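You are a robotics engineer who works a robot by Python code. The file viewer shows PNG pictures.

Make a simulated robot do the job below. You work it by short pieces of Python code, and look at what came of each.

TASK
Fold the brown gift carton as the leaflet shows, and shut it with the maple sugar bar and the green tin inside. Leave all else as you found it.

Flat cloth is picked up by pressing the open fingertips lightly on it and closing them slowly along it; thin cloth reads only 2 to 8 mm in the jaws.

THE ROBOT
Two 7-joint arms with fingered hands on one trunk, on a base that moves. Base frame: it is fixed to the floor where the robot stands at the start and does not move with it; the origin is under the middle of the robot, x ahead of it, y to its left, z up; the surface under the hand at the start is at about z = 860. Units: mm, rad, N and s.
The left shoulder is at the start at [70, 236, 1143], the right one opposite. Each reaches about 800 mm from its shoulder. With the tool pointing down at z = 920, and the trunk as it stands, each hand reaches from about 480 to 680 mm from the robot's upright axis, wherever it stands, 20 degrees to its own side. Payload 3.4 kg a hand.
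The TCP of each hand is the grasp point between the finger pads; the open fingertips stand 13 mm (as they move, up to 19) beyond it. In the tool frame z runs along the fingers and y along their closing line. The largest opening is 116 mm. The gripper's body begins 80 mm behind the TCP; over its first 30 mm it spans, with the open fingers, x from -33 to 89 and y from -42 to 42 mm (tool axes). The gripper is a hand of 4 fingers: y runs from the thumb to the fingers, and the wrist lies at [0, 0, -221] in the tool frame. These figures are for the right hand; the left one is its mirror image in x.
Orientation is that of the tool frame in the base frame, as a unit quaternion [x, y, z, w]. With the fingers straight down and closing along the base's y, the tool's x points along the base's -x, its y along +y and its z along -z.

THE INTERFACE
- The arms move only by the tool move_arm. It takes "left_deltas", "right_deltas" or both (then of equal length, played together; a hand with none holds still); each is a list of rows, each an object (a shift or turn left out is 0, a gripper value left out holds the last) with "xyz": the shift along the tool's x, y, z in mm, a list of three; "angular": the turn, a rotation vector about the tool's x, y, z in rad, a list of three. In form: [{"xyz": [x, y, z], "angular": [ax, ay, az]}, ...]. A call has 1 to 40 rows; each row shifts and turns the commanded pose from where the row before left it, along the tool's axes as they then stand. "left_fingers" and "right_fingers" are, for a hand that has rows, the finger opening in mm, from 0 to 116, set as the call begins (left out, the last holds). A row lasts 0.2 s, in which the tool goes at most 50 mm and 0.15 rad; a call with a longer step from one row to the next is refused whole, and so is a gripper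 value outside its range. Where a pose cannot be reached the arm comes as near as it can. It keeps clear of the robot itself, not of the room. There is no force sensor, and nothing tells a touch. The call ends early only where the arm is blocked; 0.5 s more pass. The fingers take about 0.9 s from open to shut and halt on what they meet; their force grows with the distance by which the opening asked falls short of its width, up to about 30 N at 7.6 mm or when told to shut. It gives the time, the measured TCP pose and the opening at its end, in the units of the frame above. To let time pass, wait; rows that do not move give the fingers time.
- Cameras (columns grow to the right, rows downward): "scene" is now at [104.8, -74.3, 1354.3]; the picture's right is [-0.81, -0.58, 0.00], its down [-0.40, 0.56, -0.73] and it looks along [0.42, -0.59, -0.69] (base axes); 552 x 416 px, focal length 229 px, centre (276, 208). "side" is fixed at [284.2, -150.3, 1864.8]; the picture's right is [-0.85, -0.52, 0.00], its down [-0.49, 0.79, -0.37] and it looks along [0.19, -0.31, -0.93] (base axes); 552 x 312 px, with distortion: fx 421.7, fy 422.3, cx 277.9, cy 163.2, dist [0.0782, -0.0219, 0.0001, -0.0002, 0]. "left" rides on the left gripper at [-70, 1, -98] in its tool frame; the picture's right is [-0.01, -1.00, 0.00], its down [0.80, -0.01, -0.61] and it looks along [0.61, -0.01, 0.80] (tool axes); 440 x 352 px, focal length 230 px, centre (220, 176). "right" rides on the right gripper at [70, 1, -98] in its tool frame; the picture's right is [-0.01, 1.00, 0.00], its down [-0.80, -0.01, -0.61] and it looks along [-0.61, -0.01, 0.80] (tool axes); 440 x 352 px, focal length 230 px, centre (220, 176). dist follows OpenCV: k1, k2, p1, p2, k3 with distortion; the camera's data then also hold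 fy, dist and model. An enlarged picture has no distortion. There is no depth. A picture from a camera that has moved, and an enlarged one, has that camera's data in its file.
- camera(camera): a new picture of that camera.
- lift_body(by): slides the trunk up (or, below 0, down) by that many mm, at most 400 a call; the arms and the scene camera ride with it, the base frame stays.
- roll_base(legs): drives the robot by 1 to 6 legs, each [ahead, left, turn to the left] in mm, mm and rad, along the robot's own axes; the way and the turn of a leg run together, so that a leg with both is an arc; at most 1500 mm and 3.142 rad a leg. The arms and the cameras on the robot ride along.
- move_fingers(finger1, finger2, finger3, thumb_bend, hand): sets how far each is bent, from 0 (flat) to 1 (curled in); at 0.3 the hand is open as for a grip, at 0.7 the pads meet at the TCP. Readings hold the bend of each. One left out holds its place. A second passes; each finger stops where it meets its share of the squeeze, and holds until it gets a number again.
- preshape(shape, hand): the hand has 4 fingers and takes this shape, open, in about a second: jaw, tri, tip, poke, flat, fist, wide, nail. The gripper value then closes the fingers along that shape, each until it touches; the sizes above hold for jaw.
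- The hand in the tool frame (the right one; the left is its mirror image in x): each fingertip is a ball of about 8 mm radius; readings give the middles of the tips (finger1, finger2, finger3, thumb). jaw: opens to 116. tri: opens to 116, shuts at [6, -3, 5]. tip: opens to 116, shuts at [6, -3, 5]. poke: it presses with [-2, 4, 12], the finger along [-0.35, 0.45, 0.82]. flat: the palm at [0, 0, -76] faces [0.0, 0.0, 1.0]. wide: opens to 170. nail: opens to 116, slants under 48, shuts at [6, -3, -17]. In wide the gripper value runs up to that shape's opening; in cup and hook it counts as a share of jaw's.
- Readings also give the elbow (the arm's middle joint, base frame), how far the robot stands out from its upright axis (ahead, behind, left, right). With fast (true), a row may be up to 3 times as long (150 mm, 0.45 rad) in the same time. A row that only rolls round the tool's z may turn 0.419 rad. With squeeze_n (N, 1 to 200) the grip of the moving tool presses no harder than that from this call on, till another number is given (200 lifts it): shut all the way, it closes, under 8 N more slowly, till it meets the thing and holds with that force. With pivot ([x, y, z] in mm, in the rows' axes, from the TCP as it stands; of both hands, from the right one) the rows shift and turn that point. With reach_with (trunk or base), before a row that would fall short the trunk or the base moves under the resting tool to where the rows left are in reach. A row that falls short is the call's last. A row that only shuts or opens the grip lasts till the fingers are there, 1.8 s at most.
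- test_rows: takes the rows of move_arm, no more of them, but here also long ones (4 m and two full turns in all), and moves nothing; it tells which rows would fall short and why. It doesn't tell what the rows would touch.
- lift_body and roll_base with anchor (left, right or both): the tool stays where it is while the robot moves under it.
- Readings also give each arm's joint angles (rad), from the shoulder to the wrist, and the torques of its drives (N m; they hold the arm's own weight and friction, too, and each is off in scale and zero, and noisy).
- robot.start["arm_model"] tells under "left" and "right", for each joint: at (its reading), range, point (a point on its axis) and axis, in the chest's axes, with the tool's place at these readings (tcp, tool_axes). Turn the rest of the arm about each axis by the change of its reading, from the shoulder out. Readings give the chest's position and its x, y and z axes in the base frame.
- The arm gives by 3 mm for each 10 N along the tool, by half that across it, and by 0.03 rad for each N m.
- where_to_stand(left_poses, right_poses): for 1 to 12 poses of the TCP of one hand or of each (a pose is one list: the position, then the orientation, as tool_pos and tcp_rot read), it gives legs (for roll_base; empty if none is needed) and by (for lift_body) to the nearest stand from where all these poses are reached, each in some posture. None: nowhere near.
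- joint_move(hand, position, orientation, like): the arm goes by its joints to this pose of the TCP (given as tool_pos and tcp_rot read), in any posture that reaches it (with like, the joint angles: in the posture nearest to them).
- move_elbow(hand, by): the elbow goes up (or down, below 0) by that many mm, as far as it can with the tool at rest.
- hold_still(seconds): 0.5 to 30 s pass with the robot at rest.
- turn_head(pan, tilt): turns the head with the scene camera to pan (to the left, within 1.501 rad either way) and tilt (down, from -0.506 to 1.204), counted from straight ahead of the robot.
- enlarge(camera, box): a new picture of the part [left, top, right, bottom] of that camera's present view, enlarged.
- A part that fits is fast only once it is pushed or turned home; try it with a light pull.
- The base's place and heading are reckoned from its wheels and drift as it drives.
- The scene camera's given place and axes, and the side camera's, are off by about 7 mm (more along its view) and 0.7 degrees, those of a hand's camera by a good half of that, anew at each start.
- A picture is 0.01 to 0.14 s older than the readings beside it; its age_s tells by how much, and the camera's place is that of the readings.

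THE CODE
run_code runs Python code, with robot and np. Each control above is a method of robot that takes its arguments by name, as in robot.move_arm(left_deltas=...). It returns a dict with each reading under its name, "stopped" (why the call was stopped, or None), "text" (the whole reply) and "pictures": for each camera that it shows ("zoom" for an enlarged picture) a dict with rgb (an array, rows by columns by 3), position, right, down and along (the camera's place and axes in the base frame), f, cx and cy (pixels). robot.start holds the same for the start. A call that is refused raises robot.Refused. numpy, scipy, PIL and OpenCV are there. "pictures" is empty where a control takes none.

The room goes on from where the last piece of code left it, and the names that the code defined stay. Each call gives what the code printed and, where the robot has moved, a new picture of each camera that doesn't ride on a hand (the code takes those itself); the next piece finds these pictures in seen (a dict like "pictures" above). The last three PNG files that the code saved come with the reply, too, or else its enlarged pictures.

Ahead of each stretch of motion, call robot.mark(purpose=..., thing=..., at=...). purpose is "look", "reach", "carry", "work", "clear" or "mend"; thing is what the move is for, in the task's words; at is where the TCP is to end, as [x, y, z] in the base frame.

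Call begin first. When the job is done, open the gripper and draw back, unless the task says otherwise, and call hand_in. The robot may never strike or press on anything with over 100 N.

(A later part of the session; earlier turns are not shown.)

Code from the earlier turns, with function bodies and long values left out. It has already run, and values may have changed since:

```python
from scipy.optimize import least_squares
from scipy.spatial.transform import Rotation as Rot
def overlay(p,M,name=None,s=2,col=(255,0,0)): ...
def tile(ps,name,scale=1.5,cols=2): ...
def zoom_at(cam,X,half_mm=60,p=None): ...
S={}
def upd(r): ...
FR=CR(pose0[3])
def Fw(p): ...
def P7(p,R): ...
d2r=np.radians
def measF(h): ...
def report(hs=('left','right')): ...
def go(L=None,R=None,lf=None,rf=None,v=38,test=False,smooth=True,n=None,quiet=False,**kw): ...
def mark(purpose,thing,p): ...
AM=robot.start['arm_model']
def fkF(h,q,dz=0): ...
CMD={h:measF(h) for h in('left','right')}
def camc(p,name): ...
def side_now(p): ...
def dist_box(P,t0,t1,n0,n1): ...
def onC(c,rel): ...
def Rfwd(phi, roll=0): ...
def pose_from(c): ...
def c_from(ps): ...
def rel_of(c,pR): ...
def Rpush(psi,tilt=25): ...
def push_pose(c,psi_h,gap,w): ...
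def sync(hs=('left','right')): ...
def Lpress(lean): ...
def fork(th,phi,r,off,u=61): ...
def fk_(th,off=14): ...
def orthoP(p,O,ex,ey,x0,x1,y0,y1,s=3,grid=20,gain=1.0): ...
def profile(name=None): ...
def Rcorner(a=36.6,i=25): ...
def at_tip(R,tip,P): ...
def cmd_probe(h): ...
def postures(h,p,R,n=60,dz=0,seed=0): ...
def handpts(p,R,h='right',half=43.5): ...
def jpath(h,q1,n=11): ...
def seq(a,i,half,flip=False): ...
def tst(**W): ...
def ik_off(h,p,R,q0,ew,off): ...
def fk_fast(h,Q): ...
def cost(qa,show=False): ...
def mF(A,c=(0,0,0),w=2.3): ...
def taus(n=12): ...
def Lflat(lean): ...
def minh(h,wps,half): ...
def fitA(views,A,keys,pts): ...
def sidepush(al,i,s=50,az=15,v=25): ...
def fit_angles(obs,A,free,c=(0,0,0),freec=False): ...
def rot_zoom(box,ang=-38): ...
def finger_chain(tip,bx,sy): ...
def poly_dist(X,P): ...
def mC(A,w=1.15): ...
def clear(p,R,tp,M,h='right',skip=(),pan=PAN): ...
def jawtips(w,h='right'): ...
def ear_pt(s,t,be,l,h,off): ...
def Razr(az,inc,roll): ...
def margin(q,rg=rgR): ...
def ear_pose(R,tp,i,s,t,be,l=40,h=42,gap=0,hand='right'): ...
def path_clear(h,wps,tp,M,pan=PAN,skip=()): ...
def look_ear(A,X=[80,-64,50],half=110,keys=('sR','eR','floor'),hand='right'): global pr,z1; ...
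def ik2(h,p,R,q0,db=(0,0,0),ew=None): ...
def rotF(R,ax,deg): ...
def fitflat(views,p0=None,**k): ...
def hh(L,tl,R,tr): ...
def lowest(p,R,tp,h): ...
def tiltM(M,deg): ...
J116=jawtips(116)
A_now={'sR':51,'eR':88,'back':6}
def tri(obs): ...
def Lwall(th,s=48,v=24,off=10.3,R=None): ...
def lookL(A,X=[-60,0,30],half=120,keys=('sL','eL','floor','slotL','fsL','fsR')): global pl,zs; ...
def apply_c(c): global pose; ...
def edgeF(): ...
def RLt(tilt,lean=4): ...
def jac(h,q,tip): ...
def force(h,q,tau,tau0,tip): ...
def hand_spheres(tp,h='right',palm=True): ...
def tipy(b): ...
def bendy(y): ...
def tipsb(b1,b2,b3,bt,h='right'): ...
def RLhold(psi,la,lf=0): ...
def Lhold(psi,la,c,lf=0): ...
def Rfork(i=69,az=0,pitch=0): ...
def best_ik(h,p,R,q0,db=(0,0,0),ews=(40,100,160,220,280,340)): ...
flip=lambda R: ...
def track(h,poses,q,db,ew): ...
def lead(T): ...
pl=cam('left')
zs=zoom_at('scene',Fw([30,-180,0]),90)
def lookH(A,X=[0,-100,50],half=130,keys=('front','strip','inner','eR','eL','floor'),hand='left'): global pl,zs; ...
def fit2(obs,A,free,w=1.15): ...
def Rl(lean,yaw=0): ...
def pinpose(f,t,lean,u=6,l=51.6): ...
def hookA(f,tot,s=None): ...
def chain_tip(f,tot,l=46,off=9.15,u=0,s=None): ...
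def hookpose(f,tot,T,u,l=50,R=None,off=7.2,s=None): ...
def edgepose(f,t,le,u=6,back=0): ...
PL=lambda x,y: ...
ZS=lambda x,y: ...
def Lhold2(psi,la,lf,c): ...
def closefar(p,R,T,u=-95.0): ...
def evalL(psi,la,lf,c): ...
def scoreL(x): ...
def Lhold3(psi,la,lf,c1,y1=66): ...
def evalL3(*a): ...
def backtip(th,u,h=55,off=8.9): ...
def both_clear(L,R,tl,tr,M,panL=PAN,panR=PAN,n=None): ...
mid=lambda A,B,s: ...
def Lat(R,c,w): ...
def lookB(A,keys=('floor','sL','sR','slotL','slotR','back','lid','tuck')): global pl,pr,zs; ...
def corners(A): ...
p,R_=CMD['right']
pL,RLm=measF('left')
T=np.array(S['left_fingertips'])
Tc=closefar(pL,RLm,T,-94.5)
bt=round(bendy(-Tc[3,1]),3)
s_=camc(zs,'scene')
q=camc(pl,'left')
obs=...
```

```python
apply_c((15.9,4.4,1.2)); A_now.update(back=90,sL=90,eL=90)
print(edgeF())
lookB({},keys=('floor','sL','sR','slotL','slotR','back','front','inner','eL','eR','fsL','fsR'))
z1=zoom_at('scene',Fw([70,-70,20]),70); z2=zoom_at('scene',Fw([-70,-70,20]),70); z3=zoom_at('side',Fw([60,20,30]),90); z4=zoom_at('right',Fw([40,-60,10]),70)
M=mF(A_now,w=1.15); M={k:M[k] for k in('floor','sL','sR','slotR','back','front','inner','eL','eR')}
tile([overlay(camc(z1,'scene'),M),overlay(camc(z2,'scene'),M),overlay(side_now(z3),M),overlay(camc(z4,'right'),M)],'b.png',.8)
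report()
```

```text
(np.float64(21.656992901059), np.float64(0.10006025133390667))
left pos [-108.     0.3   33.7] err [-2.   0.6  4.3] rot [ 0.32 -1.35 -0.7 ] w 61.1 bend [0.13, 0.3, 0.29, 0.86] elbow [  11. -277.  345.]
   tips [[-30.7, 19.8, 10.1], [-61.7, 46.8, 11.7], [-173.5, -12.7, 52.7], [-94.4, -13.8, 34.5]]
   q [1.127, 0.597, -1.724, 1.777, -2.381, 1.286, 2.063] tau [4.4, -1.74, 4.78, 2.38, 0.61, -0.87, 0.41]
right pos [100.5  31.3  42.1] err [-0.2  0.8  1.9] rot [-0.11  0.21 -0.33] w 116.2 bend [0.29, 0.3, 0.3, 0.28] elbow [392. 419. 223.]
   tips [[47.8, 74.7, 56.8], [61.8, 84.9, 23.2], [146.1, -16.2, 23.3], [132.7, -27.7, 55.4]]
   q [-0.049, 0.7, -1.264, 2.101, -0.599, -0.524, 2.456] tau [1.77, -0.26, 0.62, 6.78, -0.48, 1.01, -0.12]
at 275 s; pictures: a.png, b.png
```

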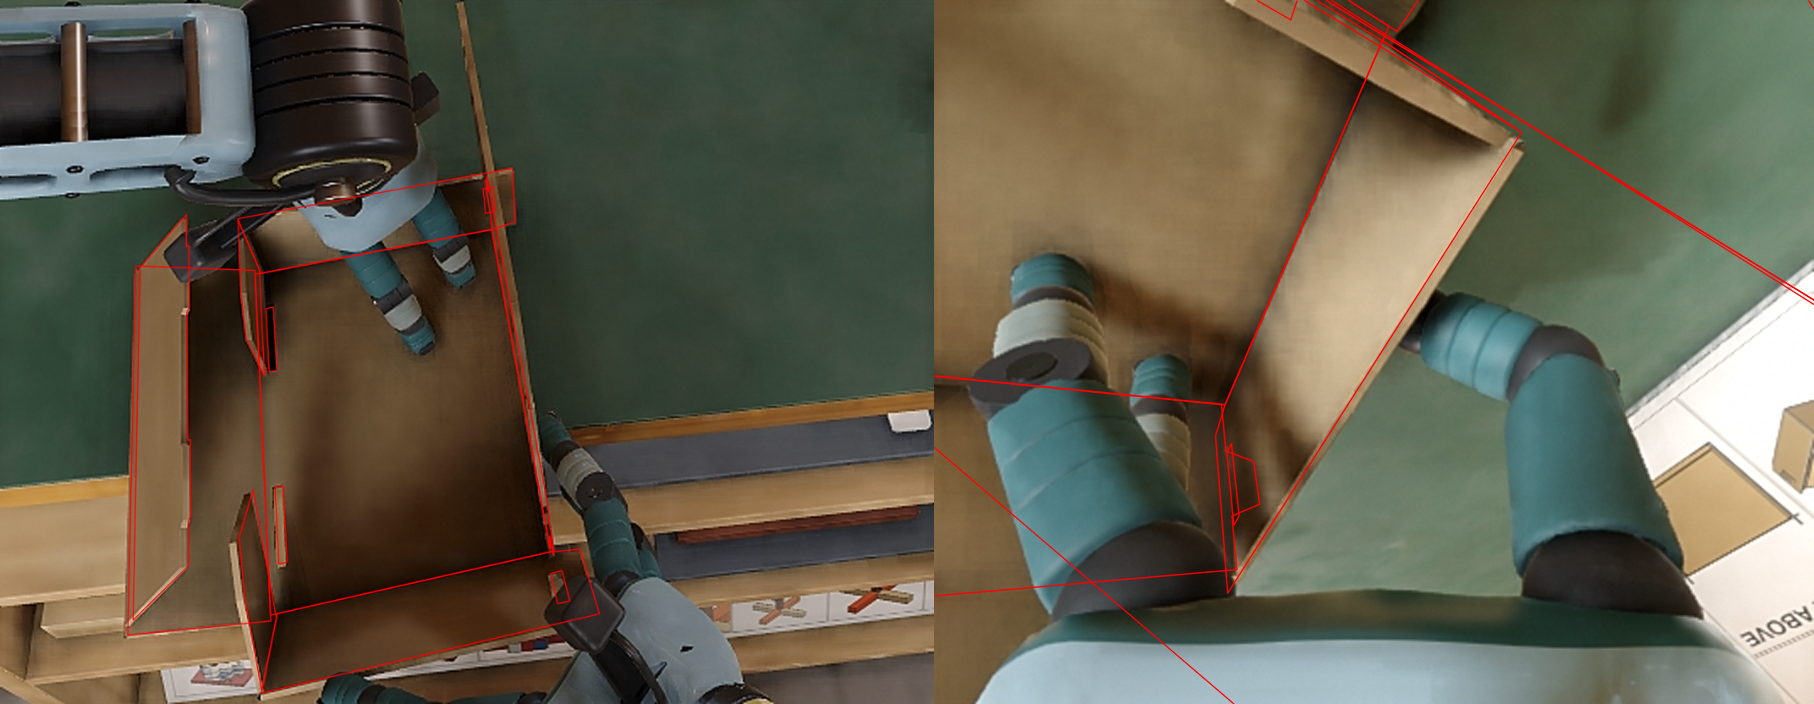

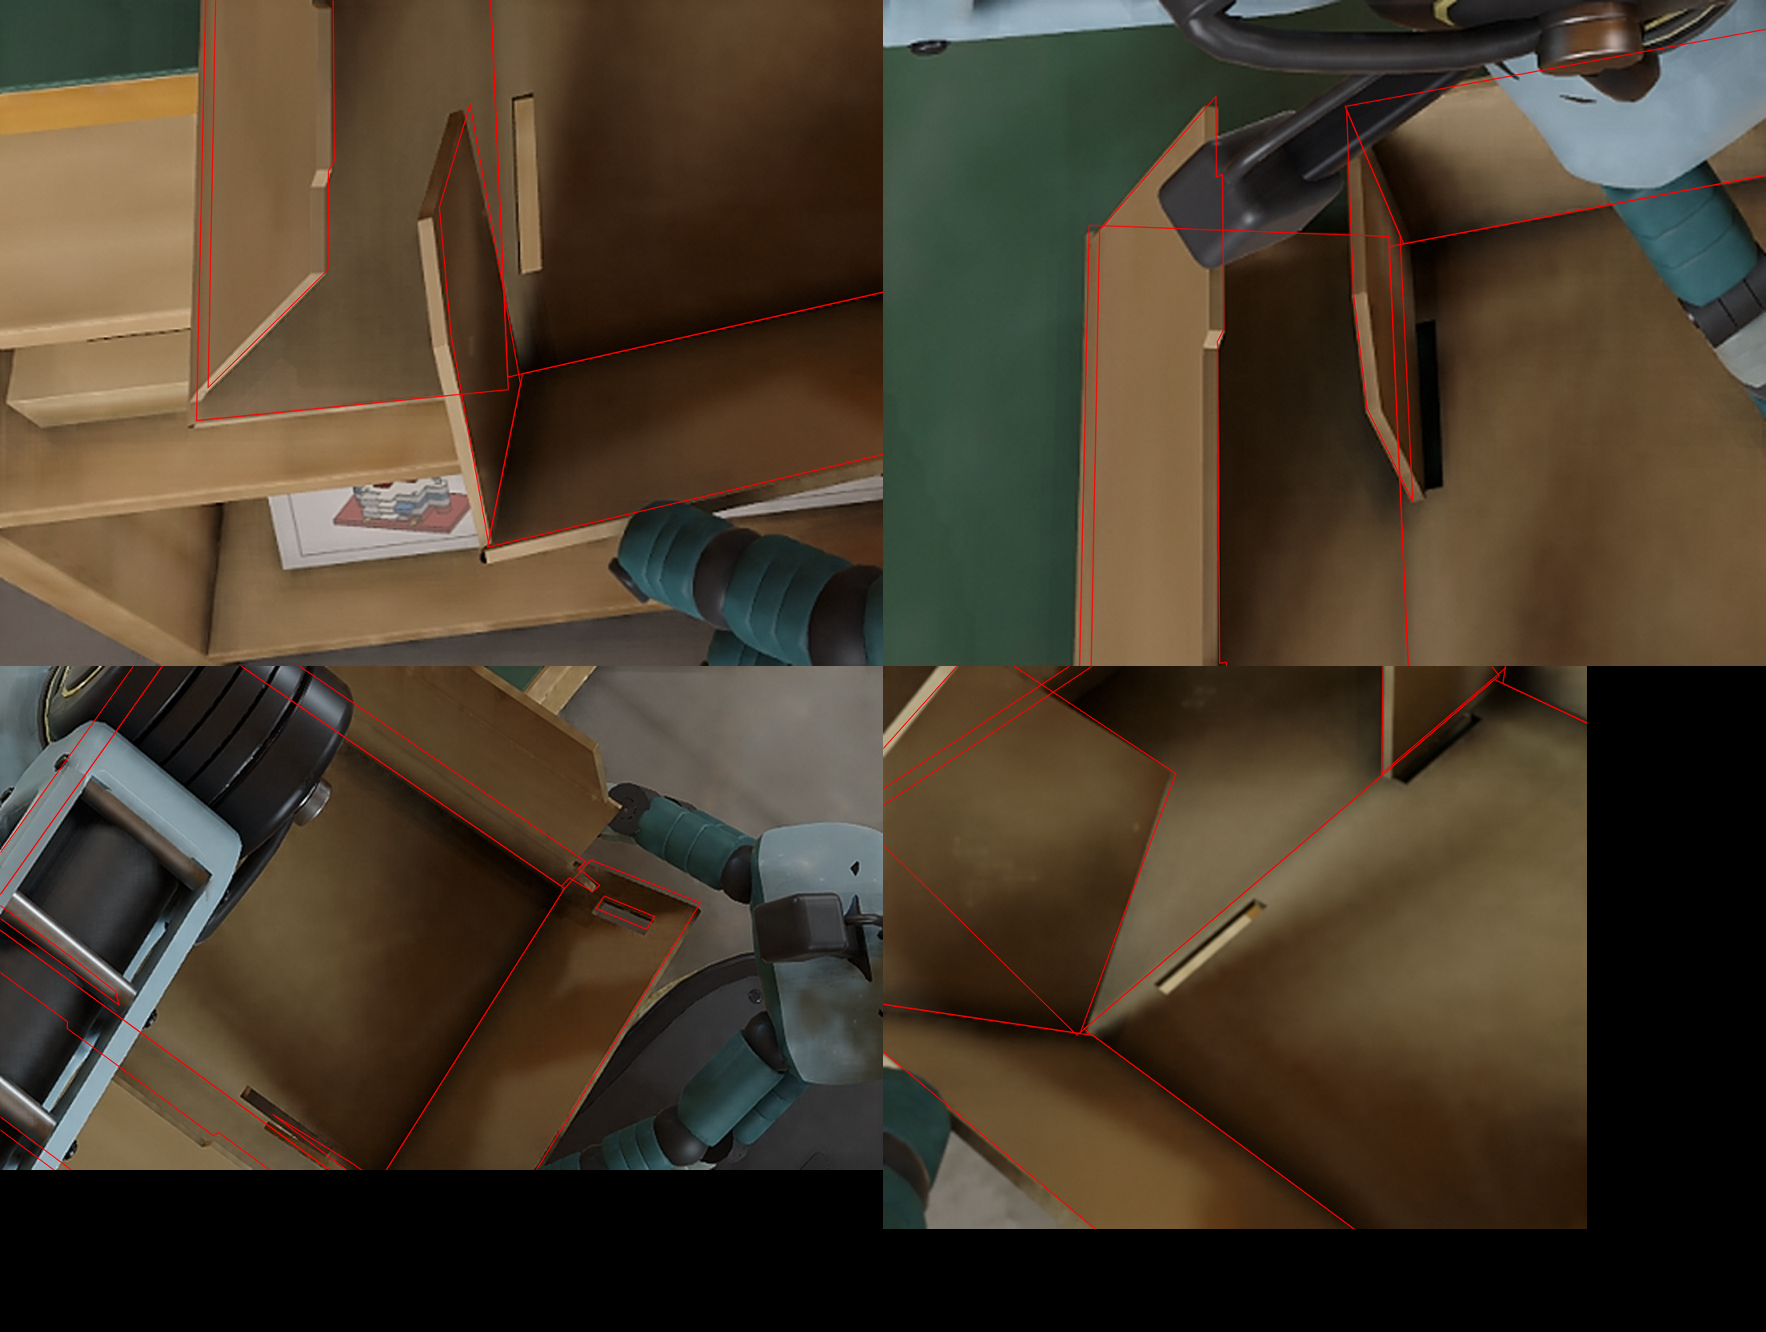

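```python
A_now.update(eR=87.5,eL=90.3)
TF=np.array([[19,81,-2],[-19,66,5],[-19,-66,5],[19,-24,5.]])
def fronttip(f,u,h=54,off=8.8): f=d2r(f); return np.array([u,-66.9-h*np.cos(f)-off*np.sin(f),1.15+h*np.sin(f)-off*np.cos(f)])
def forkpose(f,u2,i,pitch,h=54,off=8.8,T=None,az=0):
    T=TF if T is None else T; R=Rfork(i,az,pitch); p=fronttip(f,0,h,off)-R@T[3]; p[0]=u2-(R@T[1])[0]; return p,R
LL=measF('left'); tL=np.array(S['left_fingertips']); qR=np.array(S['right_joint angles'])
def chk(P,A,T=None,pan=('sR','eR','front','strip','inner','back','lid')):
    T=TF if T is None else T; c=clear(*P,T,mC({**A_now,**A}),pan=list(pan)); print({k:v for k,v in c.items() if v[0]<25},'hh',hh(LL,tL,P,T)[0],(P[0]+T@P[1].T).round(0).tolist())
for i in(55,62,70):
    print('i',i)
    for f,u2,pt,sR,off in[(28,138,18,51,12),(28,115,18,70,12),(28,95,18,90,12),(45,95,15,90,8.8),(60,95,11,90,8.8),(75,95,8,90,8.8),(90,95,5,90,8.8)]:
        P=forkpose(f,u2,i,pt,off=off); print(f,u2,end=' '); chk(P,{'front':f,'sR':sR})
    print(best_ik('right',*forkpose(28,138,i,18),qR),best_ik('right',*forkpose(28,95,i,18),qR),best_ik('right',*forkpose(90,95,i,5),qR))
```

```text
i 55
28 138 {'sR': (4.0, '1d0.3'), 'eR': (17.1, '1d0.7'), 'front': (12.6, 'Td0.0'), 'strip': (18.4, 'Td0.0'), 'inner': (21.3, 'Td0.0')} hh 130.7 [[111.0, -22.0, 54.0], [138.0, -28.0, 23.0], [138.0, -153.0, -18.0], [107.0, -120.0, 16.0]]
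28 115 {'sR': (-0.2, '1d0.6'), 'eR': (10.9, '1d0.9'), 'front': (1.1, 'Td0.3'), 'strip': (2.5, 'Td0.3'), 'inner': (8.1, 'Td0.3')} hh 108.5 [[88.0, -22.0, 54.0], [115.0, -28.0, 23.0], [115.0, -153.0, -18.0], [84.0, -120.0, 16.0]]
28 95 {'sR': (-4.0, '1d0.6'), 'eR': (8.8, '1d1.0'), 'front': (1.0, 'Td0.3'), 'strip': (1.0, 'Td0.3'), 'inner': (7.1, 'Td0.3')} hh 89.4 [[68.0, -22.0, 54.0], [95.0, -28.0, 23.0], [95.0, -153.0, -18.0], [64.0, -120.0, 16.0]]
45 95 {'sR': (-0.4, '2d0.0'), 'front': (-0.3, 'Td0.0'), 'strip': (0.6, 'Td0.3'), 'inner': (6.7, 'Td0.3')} hh 87.0 [[68.0, -11.0, 66.0], [95.0, -19.0, 35.0], [95.0, -146.0, 1.0], [64.0, -111.0, 33.0]]
60 95 {'sR': (-0.4, '2d0.0'), 'front': (-0.3, 'Td0.0'), 'strip': (2.4, 'Td0.1'), 'inner': (7.8, 'Td0.1')} hh 85.3 [[68.0, 0.0, 69.0], [95.0, -9.0, 39.0], [95.0, -139.0, 14.0], [64.0, -102.0, 44.0]]
75 95 {'sR': (-0.4, '2d0.0'), 'eR': (15.6, 'Td0.0'), 'front': (-0.3, 'Td0.0'), 'strip': (3.6, 'Td0.1'), 'inner': (8.7, 'Td0.0')} hh 85.0 [[68.0, 14.0, 71.0], [95.0, 3.0, 42.0], [95.0, -128.0, 24.0], [64.0, -89.0, 51.0]]
90 95 {'sR': (-0.4, '2d0.0'), 'eR': (1.9, 'Td0.0'), 'front': (-0.3, 'Td0.0'), 'strip': (4.7, 'Td0.0'), 'inner': (8.7, 'Td0.0')} hh 85.9 [[68.0, 28.0, 70.0], [95.0, 16.0, 41.0], [95.0, -116.0, 30.0], [64.0, -76.0, 55.0]]
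[(np.float64(0.05), [0.01, -0.35, -1.54, 1.27, -0.67, -1.72, 2.73], [325.0, 146.0, 207.0])] [(np.float64(0.01), [0.09, -0.39, -1.48, 1.2, -0.62, -1.66, 2.7], [301.0, 141.0, 213.0])] [(np.float64(0.29), [0.02, -0.11, -1.37, 1.71, -0.59, -1.61, 2.62], [330.0, 209.0, 185.0])]
i 62
28 138 {'sR': (7.6, '1d0.0'), 'eR': (15.3, '1d0.7'), 'front': (10.7, 'Td0.0'), 'strip': (16.3, 'Td0.1'), 'inner': (19.3, 'Td0.1')} hh 127.7 [[108.0, -22.0, 54.0], [138.0, -29.0, 27.0], [138.0, -155.0, -14.0], [104.0, -120.0, 16.0]]
28 115 {'sR': (5.4, '1d0.6'), 'eR': (10.6, '1d0.9'), 'front': (0.5, 'Td0.3'), 'strip': (0.8, 'Td0.3'), 'inner': (6.8, 'Td0.3')} hh 105.5 [[85.0, -22.0, 54.0], [115.0, -29.0, 27.0], [115.0, -155.0, -14.0], [81.0, -120.0, 16.0]]
28 95 {'sR': (-0.4, '2d0.0'), 'eR': (10.1, '1d1.0'), 'front': (0.5, 'Td0.3'), 'strip': (0.5, 'Td0.3'), 'inner': (4.9, '1p0.5')} hh 86.4 [[65.0, -22.0, 54.0], [95.0, -29.0, 27.0], [95.0, -155.0, -14.0], [61.0, -120.0, 16.0]]
45 95 {'sR': (-0.4, '2d0.0'), 'front': (-0.3, 'Td0.0'), 'strip': (0.3, 'Td0.3'), 'inner': (4.8, '1p0.2')} hh 84.0 [[65.0, -11.0, 66.0], [95.0, -20.0, 39.0], [95.0, -147.0, 5.0], [61.0, -111.0, 33.0]]
60 95 {'sR': (-0.4, '2d0.0'), 'front': (-0.3, 'Td0.0'), 'strip': (2.1, 'Td0.1'), 'inner': (7.6, 'Td0.1')} hh 82.3 [[65.0, 0.0, 70.0], [95.0, -10.0, 43.0], [95.0, -139.0, 18.0], [61.0, -102.0, 44.0]]
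75 95 {'sR': (-0.4, '2d0.0'), 'eR': (15.5, 'Td0.0'), 'front': (-0.3, 'Td0.0'), 'strip': (3.4, 'Td0.1'), 'inner': (8.7, 'Td0.0')} hh 81.9 [[65.0, 14.0, 72.0], [95.0, 2.0, 46.0], [95.0, -128.0, 28.0], [61.0, -89.0, 51.0]]
90 95 {'sR': (-0.4, '2d0.0'), 'eR': (1.8, 'Td0.0'), 'front': (-0.3, 'Td0.0'), 'strip': (4.6, 'Td0.1'), 'inner': (8.7, 'Td0.0')} hh 71.1 [[65.0, 28.0, 70.0], [95.0, 16.0, 45.0], [95.0, -116.0, 34.0], [61.0, -76.0, 55.0]]
[(np.float64(0.01), [0.04, -0.39, -1.49, 1.26, -0.56, -1.77, 2.7], [314.0, 138.0, 212.0])] [] [(np.float64(0.24), [0.04, -0.16, -1.31, 1.7, -0.47, -1.68, 2.55], [320.0, 198.0, 189.0])]
i 70
28 138 {'sR': (8.5, '2d0.4'), 'eR': (12.9, '1d0.9'), 'front': (9.0, 'Td0.0'), 'strip': (13.7, 'Td0.1'), 'inner': (16.9, 'Td0.1')} hh 111.3 [[105.0, -22.0, 55.0], [138.0, -31.0, 31.0], [138.0, -156.0, -9.0], [102.0, -120.0, 16.0]]
28 115 {'sR': (7.5, '2d0.0'), 'eR': (10.0, '1d0.9'), 'front': (0.2, 'Td0.3'), 'strip': (0.2, 'Td0.3'), 'inner': (6.3, 'Td0.3')} hh 92.0 [[82.0, -22.0, 55.0], [115.0, -31.0, 31.0], [115.0, -156.0, -9.0], [79.0, -120.0, 16.0]]
28 95 {'sR': (-0.4, '2d0.0'), 'eR': (11.4, '1d0.9'), 'front': (0.2, 'Td0.3'), 'strip': (0.2, 'Td0.3'), 'inner': (1.7, '1p0.5')} hh 76.4 [[62.0, -22.0, 55.0], [95.0, -31.0, 31.0], [95.0, -156.0, -9.0], [59.0, -120.0, 16.0]]
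45 95 {'sR': (-0.4, '2d0.0'), 'front': (-0.3, 'Td0.0'), 'strip': (0.1, 'Td0.3'), 'inner': (5.7, '1p0.2')} hh 71.6 [[62.0, -12.0, 67.0], [95.0, -21.0, 44.0], [95.0, -149.0, 10.0], [59.0, -111.0, 33.0]]
60 95 {'sR': (-0.4, '2d0.0'), 'front': (-0.3, 'Td0.0'), 'strip': (1.9, 'Td0.1'), 'inner': (7.5, 'Td0.1')} hh 67.5 [[62.0, 0.0, 70.0], [95.0, -11.0, 48.0], [95.0, -140.0, 23.0], [59.0, -102.0, 44.0]]
75 95 {'sR': (-0.4, '2d0.0'), 'eR': (15.4, 'Td0.0'), 'front': (-0.3, 'Td0.0'), 'strip': (3.2, 'Td0.1'), 'inner': (8.7, 'Td0.0')} hh 66.3 [[62.0, 14.0, 72.0], [95.0, 2.0, 51.0], [95.0, -129.0, 32.0], [59.0, -89.0, 51.0]]
90 95 {'sR': (-0.4, '2d0.0'), 'eR': (1.7, 'Td0.0'), 'front': (-0.3, 'Td0.0'), 'strip': (4.5, 'Td0.1'), 'inner': (8.7, 'Td0.0')} hh 56.9 [[62.0, 28.0, 71.0], [95.0, 15.0, 50.0], [95.0, -116.0, 39.0], [59.0, -76.0, 55.0]]
[] [] [(np.float64(0.18), [0.07, -0.22, -1.24, 1.66, -0.35, -1.77, 2.5], [307.0, 185.0, 194.0])]
at 275 s; pictures: none, as the robot has not moved
```

```python
rng=np.random.default_rng(0); rgR=np.array(AM['right']['range']); print(rgR)
def all_ik(h,p,R,db=(0,0,0),n=14):
    rg=np.array(AM[h]['range']); out=[]
    for k in range(n):
        q0=rg[:,0]+(rg[:,1]-rg[:,0])*rng.random(7)
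        def f(q):
            a,B,pts=fkF(h,q,0); m=np.minimum(q-rg[:,0],rg[:,1]-q)
            return np.r_[a-(np.array(p)-db),Rot.from_matrix(B@R.T).as_rotvec()*300,np.maximum(0,.5-m)*2]
        s=least_squares(f,q0,bounds=(rg[:,0],rg[:,1]),max_nfev=60)
        if np.linalg.norm(s.fun[:6])<.5:
            if not any(np.abs(s.x-np.array(o[1])).max()<.5 for o in out): out.append((round(float(margin(s.x,rg)),2),s.x.round(2).tolist(),(fkF(h,s.x,0)[2][3]+db).round(0).tolist()))
    return sorted(out,key=lambda x:-x[0])
for i,pt in[(55,18),(55,10),(60,10),(60,4)]:
    P=forkpose(28,95,i,pt,off=12); print(i,pt,all_ik('right',*P)[:3])
P=forkpose(28,95,58,14,off=12)
for db in[(0,0,-100),(0,0,-170),(0,0,60),(0,-60,0),(50,-50,0),(60,0,0)]: print(db,best_ik('right',*P,qR,db=np.array(db,float)))
```

```text
[[-1.152  2.967]
 [-0.401  2.566]
 [-2.566  2.566]
 [ 0.035  2.513]
 [-2.862  2.862]
 [-2.007  2.007]
 [-3.002  3.002]]
55 18 [(0.0, [0.08, -0.4, -1.47, 1.18, 2.51, 1.65, -0.44], [302.0, 138.0, 214.0]), (0.0, [0.09, -0.4, -1.47, 1.18, -0.63, -1.65, 2.7], [302.0, 138.0, 214.0])]
55 10 [(0.08, [-0.03, -0.32, -1.36, 1.32, 2.43, 1.52, -0.47], [330.0, 153.0, 203.0]), (0.07, [-0.06, -0.33, -1.34, 1.32, -0.75, -1.5, 2.65], [336.0, 150.0, 204.0]), (0.0, [0.73, -0.4, -2.0, 1.32, 0.26, -1.66, -2.99], [177.0, 167.0, 266.0])]
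60 10 [(0.05, [-0.01, -0.35, -1.32, 1.32, -0.64, -1.56, 2.62], [324.0, 146.0, 207.0]), (0.04, [-0.05, -0.36, -1.29, 1.32, 2.45, 1.54, -0.55], [332.0, 142.0, 208.0]), (0.0, [0.75, -0.4, -1.95, 1.32, -2.79, 1.65, 0.11], [172.0, 168.0, 271.0])]
60 4 [(0.12, [-0.02, -0.28, -1.31, 1.41, -0.58, -1.49, 2.64], [329.0, 163.0, 199.0]), (0.11, [-0.05, -0.29, -1.29, 1.41, 2.53, 1.48, -0.52], [335.0, 160.0, 200.0]), (0.0, [0.94, -0.4, -2.07, 1.41, -2.61, 1.51, 0.32], [142.0, 175.0, 300.0])]
(0, 0, -100) []
(0, 0, -170) []
(0, 0, 60) []
(0, -60, 0) [(np.float64(0.24), [0.03, -0.16, -1.36, 1.54, -0.61, -1.64, 2.59], [324.0, 137.0, 189.0])]
(50, -50, 0) [(np.float64(0.13), [0.09, -0.27, -1.25, 1.38, -0.6, -1.56, 2.52], [351.0, 123.0, 199.0])]
(60, 0, 0) []
at 275 s; pictures: none, as the robot has not moved
```

```python
TF=np.array([[19,81,-2],[-19,81,-2],[-19,-66,5],[19,-24,5.]])
def wall_angle(P,T=None,A={}):
    T=TF if T is None else T
    for t in np.arange(51,91,1.):
        if clear(*P,T,mC({**A_now,'sR':t}),pan=['sR'],skip=('1','T','3'))['sR'][0]>=-.5: return t
    return 90
KEY=[(28,134,55,10,12),(28,120,55,10,12),(28,107,55,10,11.5),(35,102,56,10,8.8),(45,97,58,10,8.8),(55,95,61,9,8.8),(70,95,66,7,8.8),(82,95,69,5,8.8),(90,95,70,4,8.8)]
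for f,u2,i,pt,off in KEY:
    P=forkpose(f,u2,i,pt,h=55,off=off); t=wall_angle(P); print(f,u2,'wall',t,end=' '); chk(P,{'front':f,'sR':t}); print('     ',best_ik('right',*P,qR))
for w in(35,20):
    R_=Rfork(70,0,0); P=at_tip(R_,TF[3],[59,-75.7,w]); print(w,best_ik('right',*P,qR))
```

```text
28 134 wall 51.0 {'sR': (2.1, '1d0.6'), 'eR': (12.7, '1p0.2'), 'front': (6.6, 'Td0.0'), 'strip': (11.6, 'Td0.1'), 'inner': (15.1, 'Td0.1')} hh 122.3 [[103.0, -19.0, 40.0], [134.0, -15.0, 19.0], [130.0, -159.0, -12.0], [99.0, -121.0, 16.0]]
      [(np.float64(0.13), [0.02, -0.27, -1.51, 1.38, -0.63, -1.61, 2.77], [326.0, 166.0, 198.0])]
28 120 wall 51.0 {'sR': (5.1, '2d0.9'), 'eR': (6.2, '1p0.2'), 'front': (-0.1, 'Td0.3'), 'strip': (1.8, 'Td0.3'), 'inner': (7.1, 'Td0.3')} hh 108.8 [[89.0, -19.0, 40.0], [120.0, -15.0, 19.0], [116.0, -159.0, -12.0], [85.0, -121.0, 16.0]]
      [(np.float64(0.12), [0.03, -0.29, -1.47, 1.36, -0.63, -1.59, 2.75], [322.0, 163.0, 200.0])]
28 107 wall 60.0 {'sR': (-0.3, '2d0.0'), 'eR': (3.9, '1p0.3'), 'front': (-1.0, 'Td0.3'), 'strip': (-1.0, 'Td0.3'), 'inner': (5.1, 'Td0.3')} hh 96.2 [[76.0, -18.0, 41.0], [107.0, -15.0, 19.0], [103.0, -158.0, -12.0], [72.0, -121.0, 17.0]]
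      [(np.float64(0.1), [0.04, -0.3, -1.44, 1.34, -0.63, -1.57, 2.73], [318.0, 160.0, 201.0])]
35 102 wall 76.0 {'sR': (-0.5, '2d0.0'), 'eR': (13.8, '1p0.2'), 'front': (-2.3, 'Td0.3'), 'strip': (-2.3, 'Td0.3'), 'inner': (3.8, 'Td0.3')} hh 89.8 [[70.0, -15.0, 49.0], [102.0, -11.0, 29.0], [98.0, -155.0, -3.0], [67.0, -117.0, 25.0]]
      [(np.float64(0.1), [0.04, -0.3, -1.42, 1.38, -0.61, -1.59, 2.69], [316.0, 162.0, 201.0])]
45 97 wall 51.0 {'sR': (5.8, '2d0.0'), 'eR': (15.0, '1p0.3'), 'front': (-0.5, 'Td0.1'), 'strip': (-0.4, 'Td0.3'), 'inner': (5.6, '1p0.3')} hh 83.0 [[65.0, -10.0, 58.0], [97.0, -6.0, 38.0], [93.0, -150.0, 7.0], [61.0, -112.0, 34.0]]
      [(np.float64(0.1), [0.05, -0.3, -1.39, 1.42, -0.58, -1.63, 2.64], [312.0, 162.0, 201.0])]
55 95 wall 51.0 {'sR': (11.9, '2d0.0'), 'eR': (24.5, '2p0.3'), 'front': (-0.3, 'Td0.0'), 'strip': (1.1, 'Td0.1'), 'inner': (5.1, '1p0.2')} hh 79.1 [[62.0, -3.0, 64.0], [95.0, -0.0, 45.0], [92.0, -144.0, 16.0], [58.0, -106.0, 41.0]]
      [(np.float64(0.11), [0.06, -0.29, -1.35, 1.47, -0.52, -1.67, 2.6], [309.0, 165.0, 201.0])]
70 95 wall 51.0 {'sR': (17.1, '2d0.0'), 'eR': (18.8, 'Td0.0'), 'front': (-0.3, 'Td0.0'), 'strip': (2.3, 'Td0.1'), 'inner': (8.0, 'Td0.1')} hh 72.5 [[60.0, 9.0, 69.0], [95.0, 11.0, 54.0], [92.0, -134.0, 29.0], [57.0, -94.0, 50.0]]
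      [(np.float64(0.13), [0.07, -0.27, -1.29, 1.56, -0.43, -1.72, 2.54], [306.0, 172.0, 199.0])]
82 95 wall 51.0 {'sR': (18.9, '2d0.0'), 'eR': (8.0, 'Td0.0'), 'front': (-0.3, 'Td0.0'), 'strip': (3.3, 'Td0.1'), 'inner': (8.2, 'Td0.0')} hh 61.7 [[60.0, 21.0, 70.0], [95.0, 22.0, 56.0], [92.0, -124.0, 37.0], [57.0, -83.0, 54.0]]
      [(np.float64(0.16), [0.08, -0.24, -1.25, 1.63, -0.36, -1.75, 2.51], [306.0, 181.0, 196.0])]
90 95 wall 51.0 {'sR': (19.3, '2d0.0'), 'eR': (0.4, 'Td0.0'), 'front': (-0.3, 'Td0.0'), 'strip': (3.9, 'Td0.0'), 'inner': (8.2, 'Td0.0')} hh 53.6 [[59.0, 29.0, 70.0], [95.0, 29.0, 57.0], [93.0, -117.0, 40.0], [57.0, -76.0, 56.0]]
      [(np.float64(0.19), [0.07, -0.21, -1.23, 1.67, -0.34, -1.76, 2.49], [307.0, 187.0, 194.0])]
35 [(np.float64(0.25), [0.05, -0.15, -1.22, 1.68, -0.29, -1.64, 2.53], [315.0, 202.0, 188.0])]
20 [(np.float64(0.26), [0.05, -0.14, -1.22, 1.64, -0.29, -1.6, 2.54], [316.0, 204.0, 188.0])]
at 275 s; pictures: none, as the robot has not moved
```

```python
P0=forkpose(28,134,55,10,h=55,off=14); dW=np.array([np.cos(d2r(53)),0,np.sin(d2r(53))])
PH=(P0[0]+dW*50+[2,0,0],P0[1])
p,R_=CMD['right']
WR=[(p+[14,12,14],R_),(p+[52,8,45],mid(R_,PH[1],.2)),(p+[80,-45,50],mid(R_,PH[1],.6)),PH]
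M=mC(A_now)
print(path_clear('right',WR,J116,M)); print(PH[0])
full=WR+[P0]+[forkpose(f,u2,i,pt,h=55,off=off) for f,u2,i,pt,off in KEY[2:]]
print(tst(R=full))
for s in(0,.25,.5,.75,1): chk((P0[0]*(1-s)+PH[0]*s,P0[1]),{})
```

```text
[('back', 5.2, '1d0.0'), ('lid', 9.7, '1d0.0'), ('sR', 15.0, '2d0.0'), ('sR', 23.1, '2d0.0'), ('sR', 39.1, '2d0.0'), ('sR', 46.0, '2d0.0'), ('sR', 33.0, '1d0.0'), ('sR', 18.3, '1d0.0'), ('sR', 10.2, '1d0.0')]
[149.38  -97.218  52.01 ]
right hand would fall short: row 9, 10, 12, 13, 15, 16 (row 9: the arm would meet the robot's body; short by 21.0 mm and 0.07 rad; another posture of the arm reaches the last pose; with reach_with the robot looks for a place from which the rows are in reach)
{'sR': (0.9, '1d0.7'), 'eR': (11.0, '1p0.2'), 'front': (8.1, 'Td0.0'), 'strip': (12.6, 'Td0.1'), 'inner': (16.4, 'Td0.1')} hh 122.6 [[103.0, -20.0, 38.0], [134.0, -16.0, 17.0], [130.0, -160.0, -14.0], [99.0, -122.0, 15.0]]
{'sR': (1.3, '1d0.3'), 'eR': (20.0, '1d0.7'), 'front': (9.7, 'Td0.0'), 'strip': (14.4, 'Td0.0'), 'inner': (16.3, 'Td0.0')} hh 130.2 [[111.0, -20.0, 48.0], [142.0, -16.0, 27.0], [138.0, -160.0, -4.0], [107.0, -122.0, 25.0]]
{'sR': (1.6, '1d0.0'), 'front': (17.3, 'Td0.0'), 'strip': (21.3, 'Td0.0'), 'inner': (21.4, 'Td0.0')} hh 138.0 [[119.0, -20.0, 58.0], [150.0, -16.0, 37.0], [146.0, -160.0, 6.0], [115.0, -122.0, 35.0]]
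{'sR': (8.0, '1d0.0')} hh 146.4 [[127.0, -20.0, 68.0], [158.0, -16.0, 47.0], [154.0, -160.0, 16.0], [123.0, -122.0, 45.0]]
{'sR': (19.2, '1d0.0')} hh 155.3 [[135.0, -20.0, 78.0], [166.0, -16.0, 57.0], [162.0, -160.0, 26.0], [131.0, -122.0, 55.0]]
at 275 s; pictures: scene, side
```

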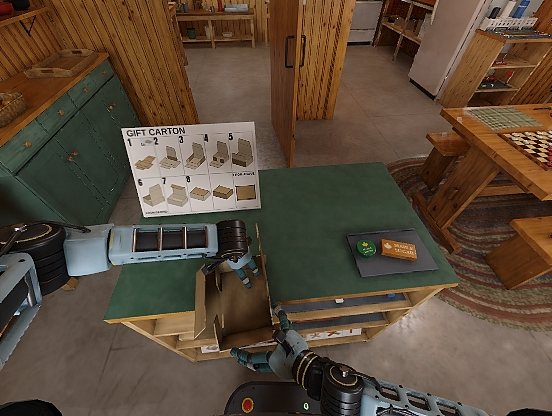

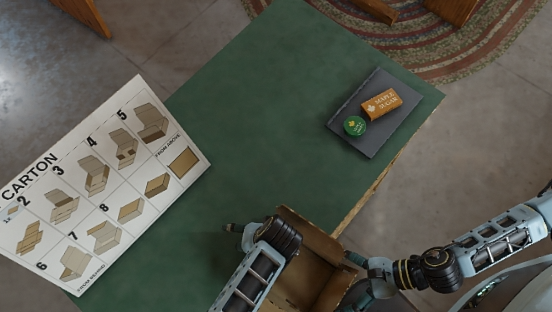

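```python
print({k:S[k] for k in S if 'base' in k or 'chest' in k or 'stand' in k or 'trunk' in k or 'body' in k})
fwd=FR.T@np.array([np.cos(-.276),np.sin(-.276),0]); lft=FR.T@np.array([-np.sin(-.276),np.cos(-.276),0]); print(fwd,lft)
keyP=[PH,P0]+[forkpose(f,u2,i,pt,h=55,off=off) for f,u2,i,pt,off in KEY[2:]]+[at_tip(Rfork(70,0,0),TF[3],[59,-75.7,25])]
w=robot.where_to_stand(left_poses=[P7(*CMD['left'])],right_poses=[P7(*P) for P in keyP]); print(w['text'])
for a,l in[(0,60),(0,90),(0,120),(-30,90),(30,90)]:
    db=fwd*a+lft*l
    print(a,l,db.round(0),tst(R=[(p-db,R_) for p,R_ in WR[2:3]+keyP])[:150],'|',tst(L=[(CMD['left'][0]-db,CMD['left'][1])])[:100])
```

```text
{'trunk travel left (down, up)': [-821.0, 119.0], 'stands out': [540.0, 263.0, 431.0, 459.0], 'chest position': [-40.1, -276.0, 1312.9], 'chest axes': [[0.9614, -0.2753, -0.0017], [0.2753, 0.9614, -0.0001], [0.0017, -0.0004, 1.0]]}
[-0.978  0.208  0.   ] [-0.208 -0.978  0.   ]
legs: [[0.0, 75.0, 0.0]]
by: 0.0
0 60 [-13. -59.   0.] every row is in reach | every row is in reach
0 90 [-19. -88.   0.] every row is in reach | every row is in reach
0 120 [ -25. -117.    0.] every row is in reach | every row is in reach
-30 90 [ 11. -94.   0.] every row is in reach | every row is in reach
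30 90 [-48. -82.   0.] every row is in reach | every row is in reach
at 275 s; pictures: scene, side
```

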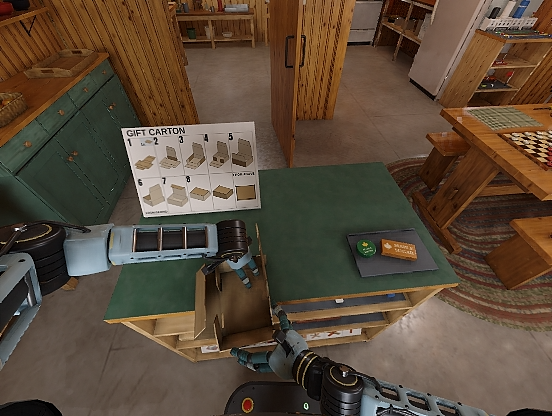

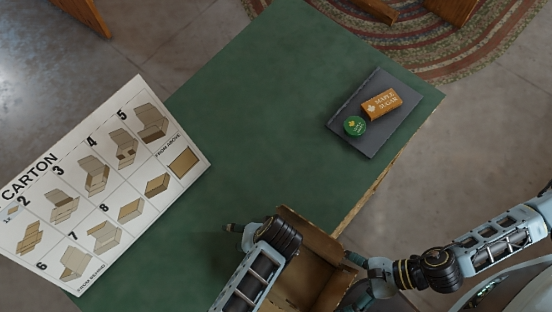

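```python
p,R_=CMD['left']; mark('work','gift carton floor',p+[0,0,-3])
r=go(L=[(p+[0,0,-3],R_)],n=2)
mark('reach','gift carton right side wall',CMD['right'][0])
r=upd(robot.roll_base(legs=[[-12,90,0]],anchor='both')); print(r['text'][:400]); report()
lookB({},keys=('floor','sL','sR','slotL','slotR','back','front','inner','eL','eR','fsL','fsR'))
```

```text
t 275.8 2 rows
left pos [-103.5   -0.3   33.6] err [ 2.5 -0.   7.2] rot [ 0.59 -1.88 -0.51] w 91.2 bend [0.15, 0.3, 0.29, 0.62] elbow [  11. -277.  345.]
   tips [[-28.3, 18.8, 9.7], [-57.2, 46.5, 12.2], [-169.2, -13.6, 51.9], [-121.0, -28.7, 31.3]]
   q [1.124, 0.595, -1.721, 1.773, -2.372, 1.281, 2.061] tau [2.81, -0.95, 2.16, 0.13, 0.26, -0.62, 0.11]
t: 279.4
left_tool_pos: [433.6, -286.9, 893.1]
left_tcp_rot: [0.824, -0.544, 0.134, -0.088]
left_width: 76.3
left_shape: fingers
left_bend: [0.15, 0.3, 0.29, 0.67]
left_fingertips: [[-18.5, 79.9, -2.1], [19.0, 66.4, 4.7], [19.0, -66.7, 3.7], [-18.5, -10.3, 4.9]]
left_joint angles: [1.11, 0.284, -1.688, 1.527, -2.347, 1.344, 2.086]
left_joint torques: [4.37, -1.54, 2.48, 0.21, 0.27, -0.86, 0.22]
le
left pos [-103.8   -0.8   33.5] err [ 2.2 -0.4  7.1] rot [ 0.57 -1.89 -0.61] w 76.3 bend [0.15, 0.3, 0.29, 0.67] elbow [  -1. -286.  328.]
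   tips [[-27.7, 18.7, 10.0], [-57.4, 46.0, 12.1], [-169.5, -13.9, 51.8], [-106.1, -22.0, 29.6]]
   q [1.11, 0.284, -1.688, 1.527, -2.347, 1.344, 2.086] tau [4.37, -1.54, 2.48, 0.21, 0.27, -0.86, 0.22]
right pos [101.8  29.5  41.4] err [ 1.1 -1.   1.2] rot [-0.1   0.22 -0.08] w 116.2 bend [0.3, 0.3, 0.3, 0.28] elbow [406. 380. 285.]
   tips [[48.4, 70.5, 55.3], [62.9, 82.9, 22.5], [147.6, -17.8, 22.6], [134.3, -29.3, 54.7]]
   q [-0.168, 0.988, -1.073, 2.185, -0.682, -0.312, 2.641] tau [2.12, 2.67, 1.14, 5.5, -0.2, 0.66, -0.13]
at 280 s; pictures: scene, side, a.png, b.png
```

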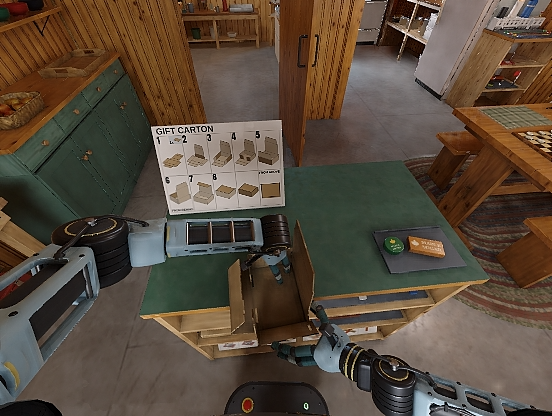

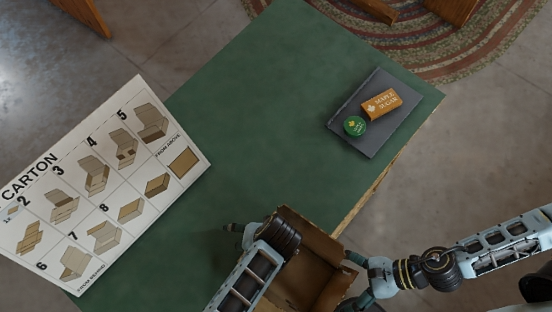

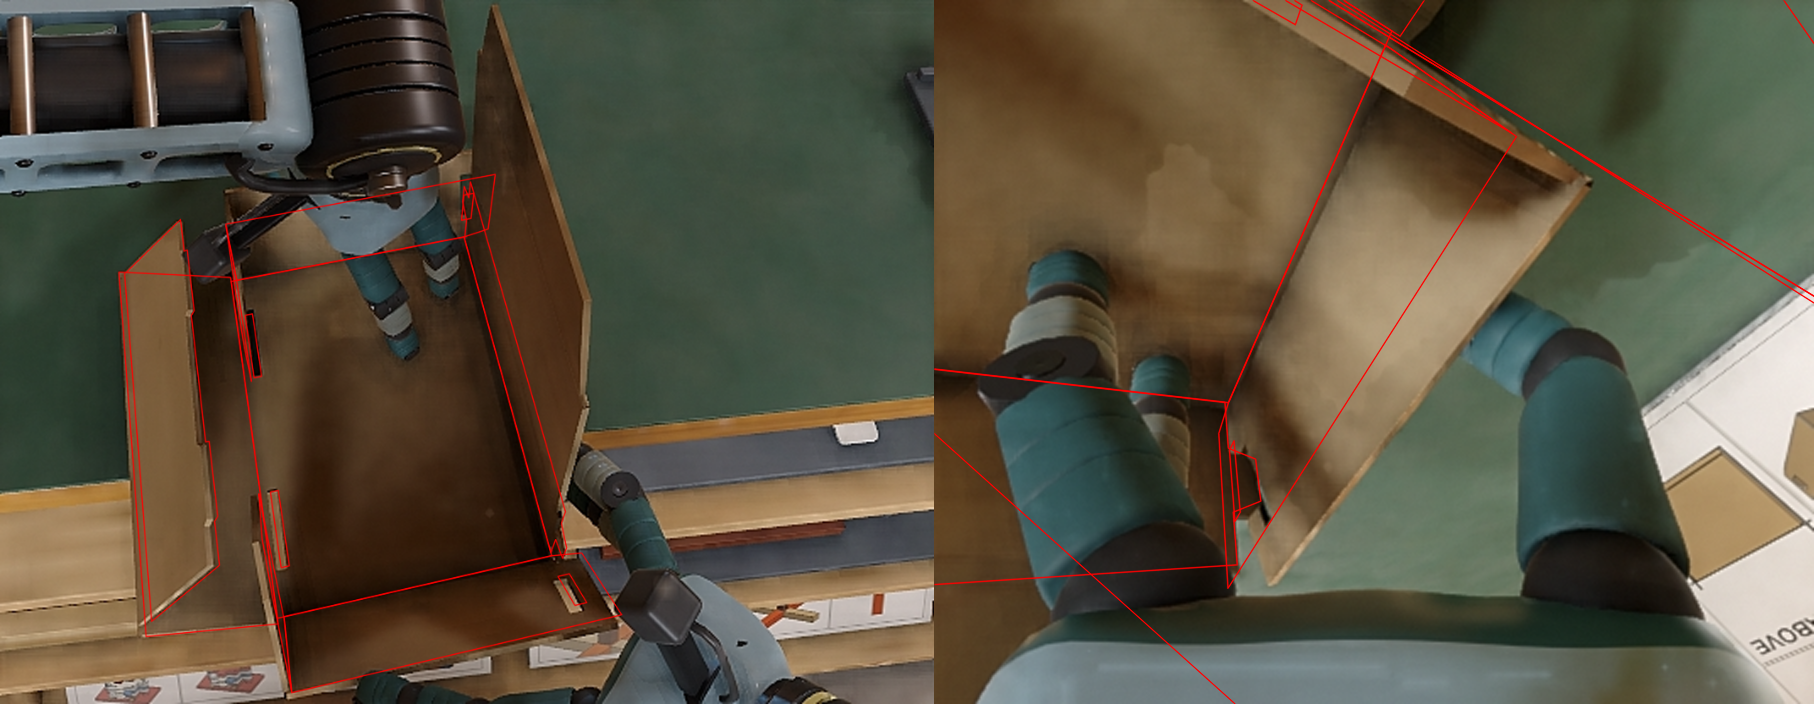

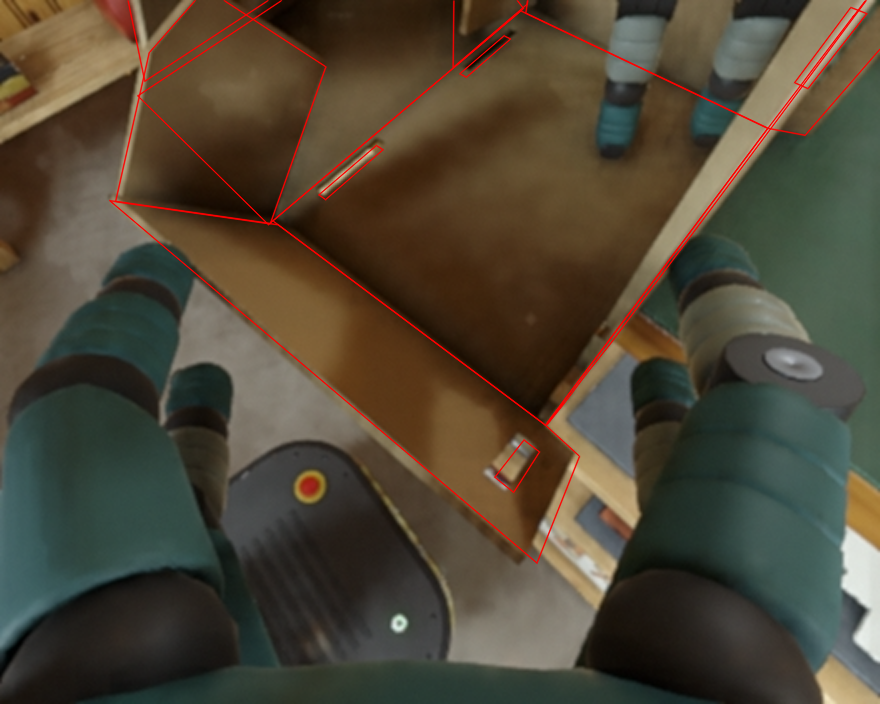

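```python
z1=zoom_at('scene',Fw([60,-70,10]),50); z2=zoom_at('scene',Fw([80,66,25]),50); z3=zoom_at('scene',Fw([-60,-65,10]),50); z4=zoom_at('left',Fw([-92,68,30]),40)
M=mF({**A_now,'sL':72},w=1.15); M={k:M[k] for k in('floor','sL','sR','slotR','slotL','back','front','fsL','fsR')}
tile([overlay(camc(z1,'scene'),M),overlay(camc(z2,'scene'),M),overlay(camc(z3,'scene'),M),overlay(camc(z4,'left'),M)],'b.png',.8)
```

```text
at 280 s; pictures: b.png
```

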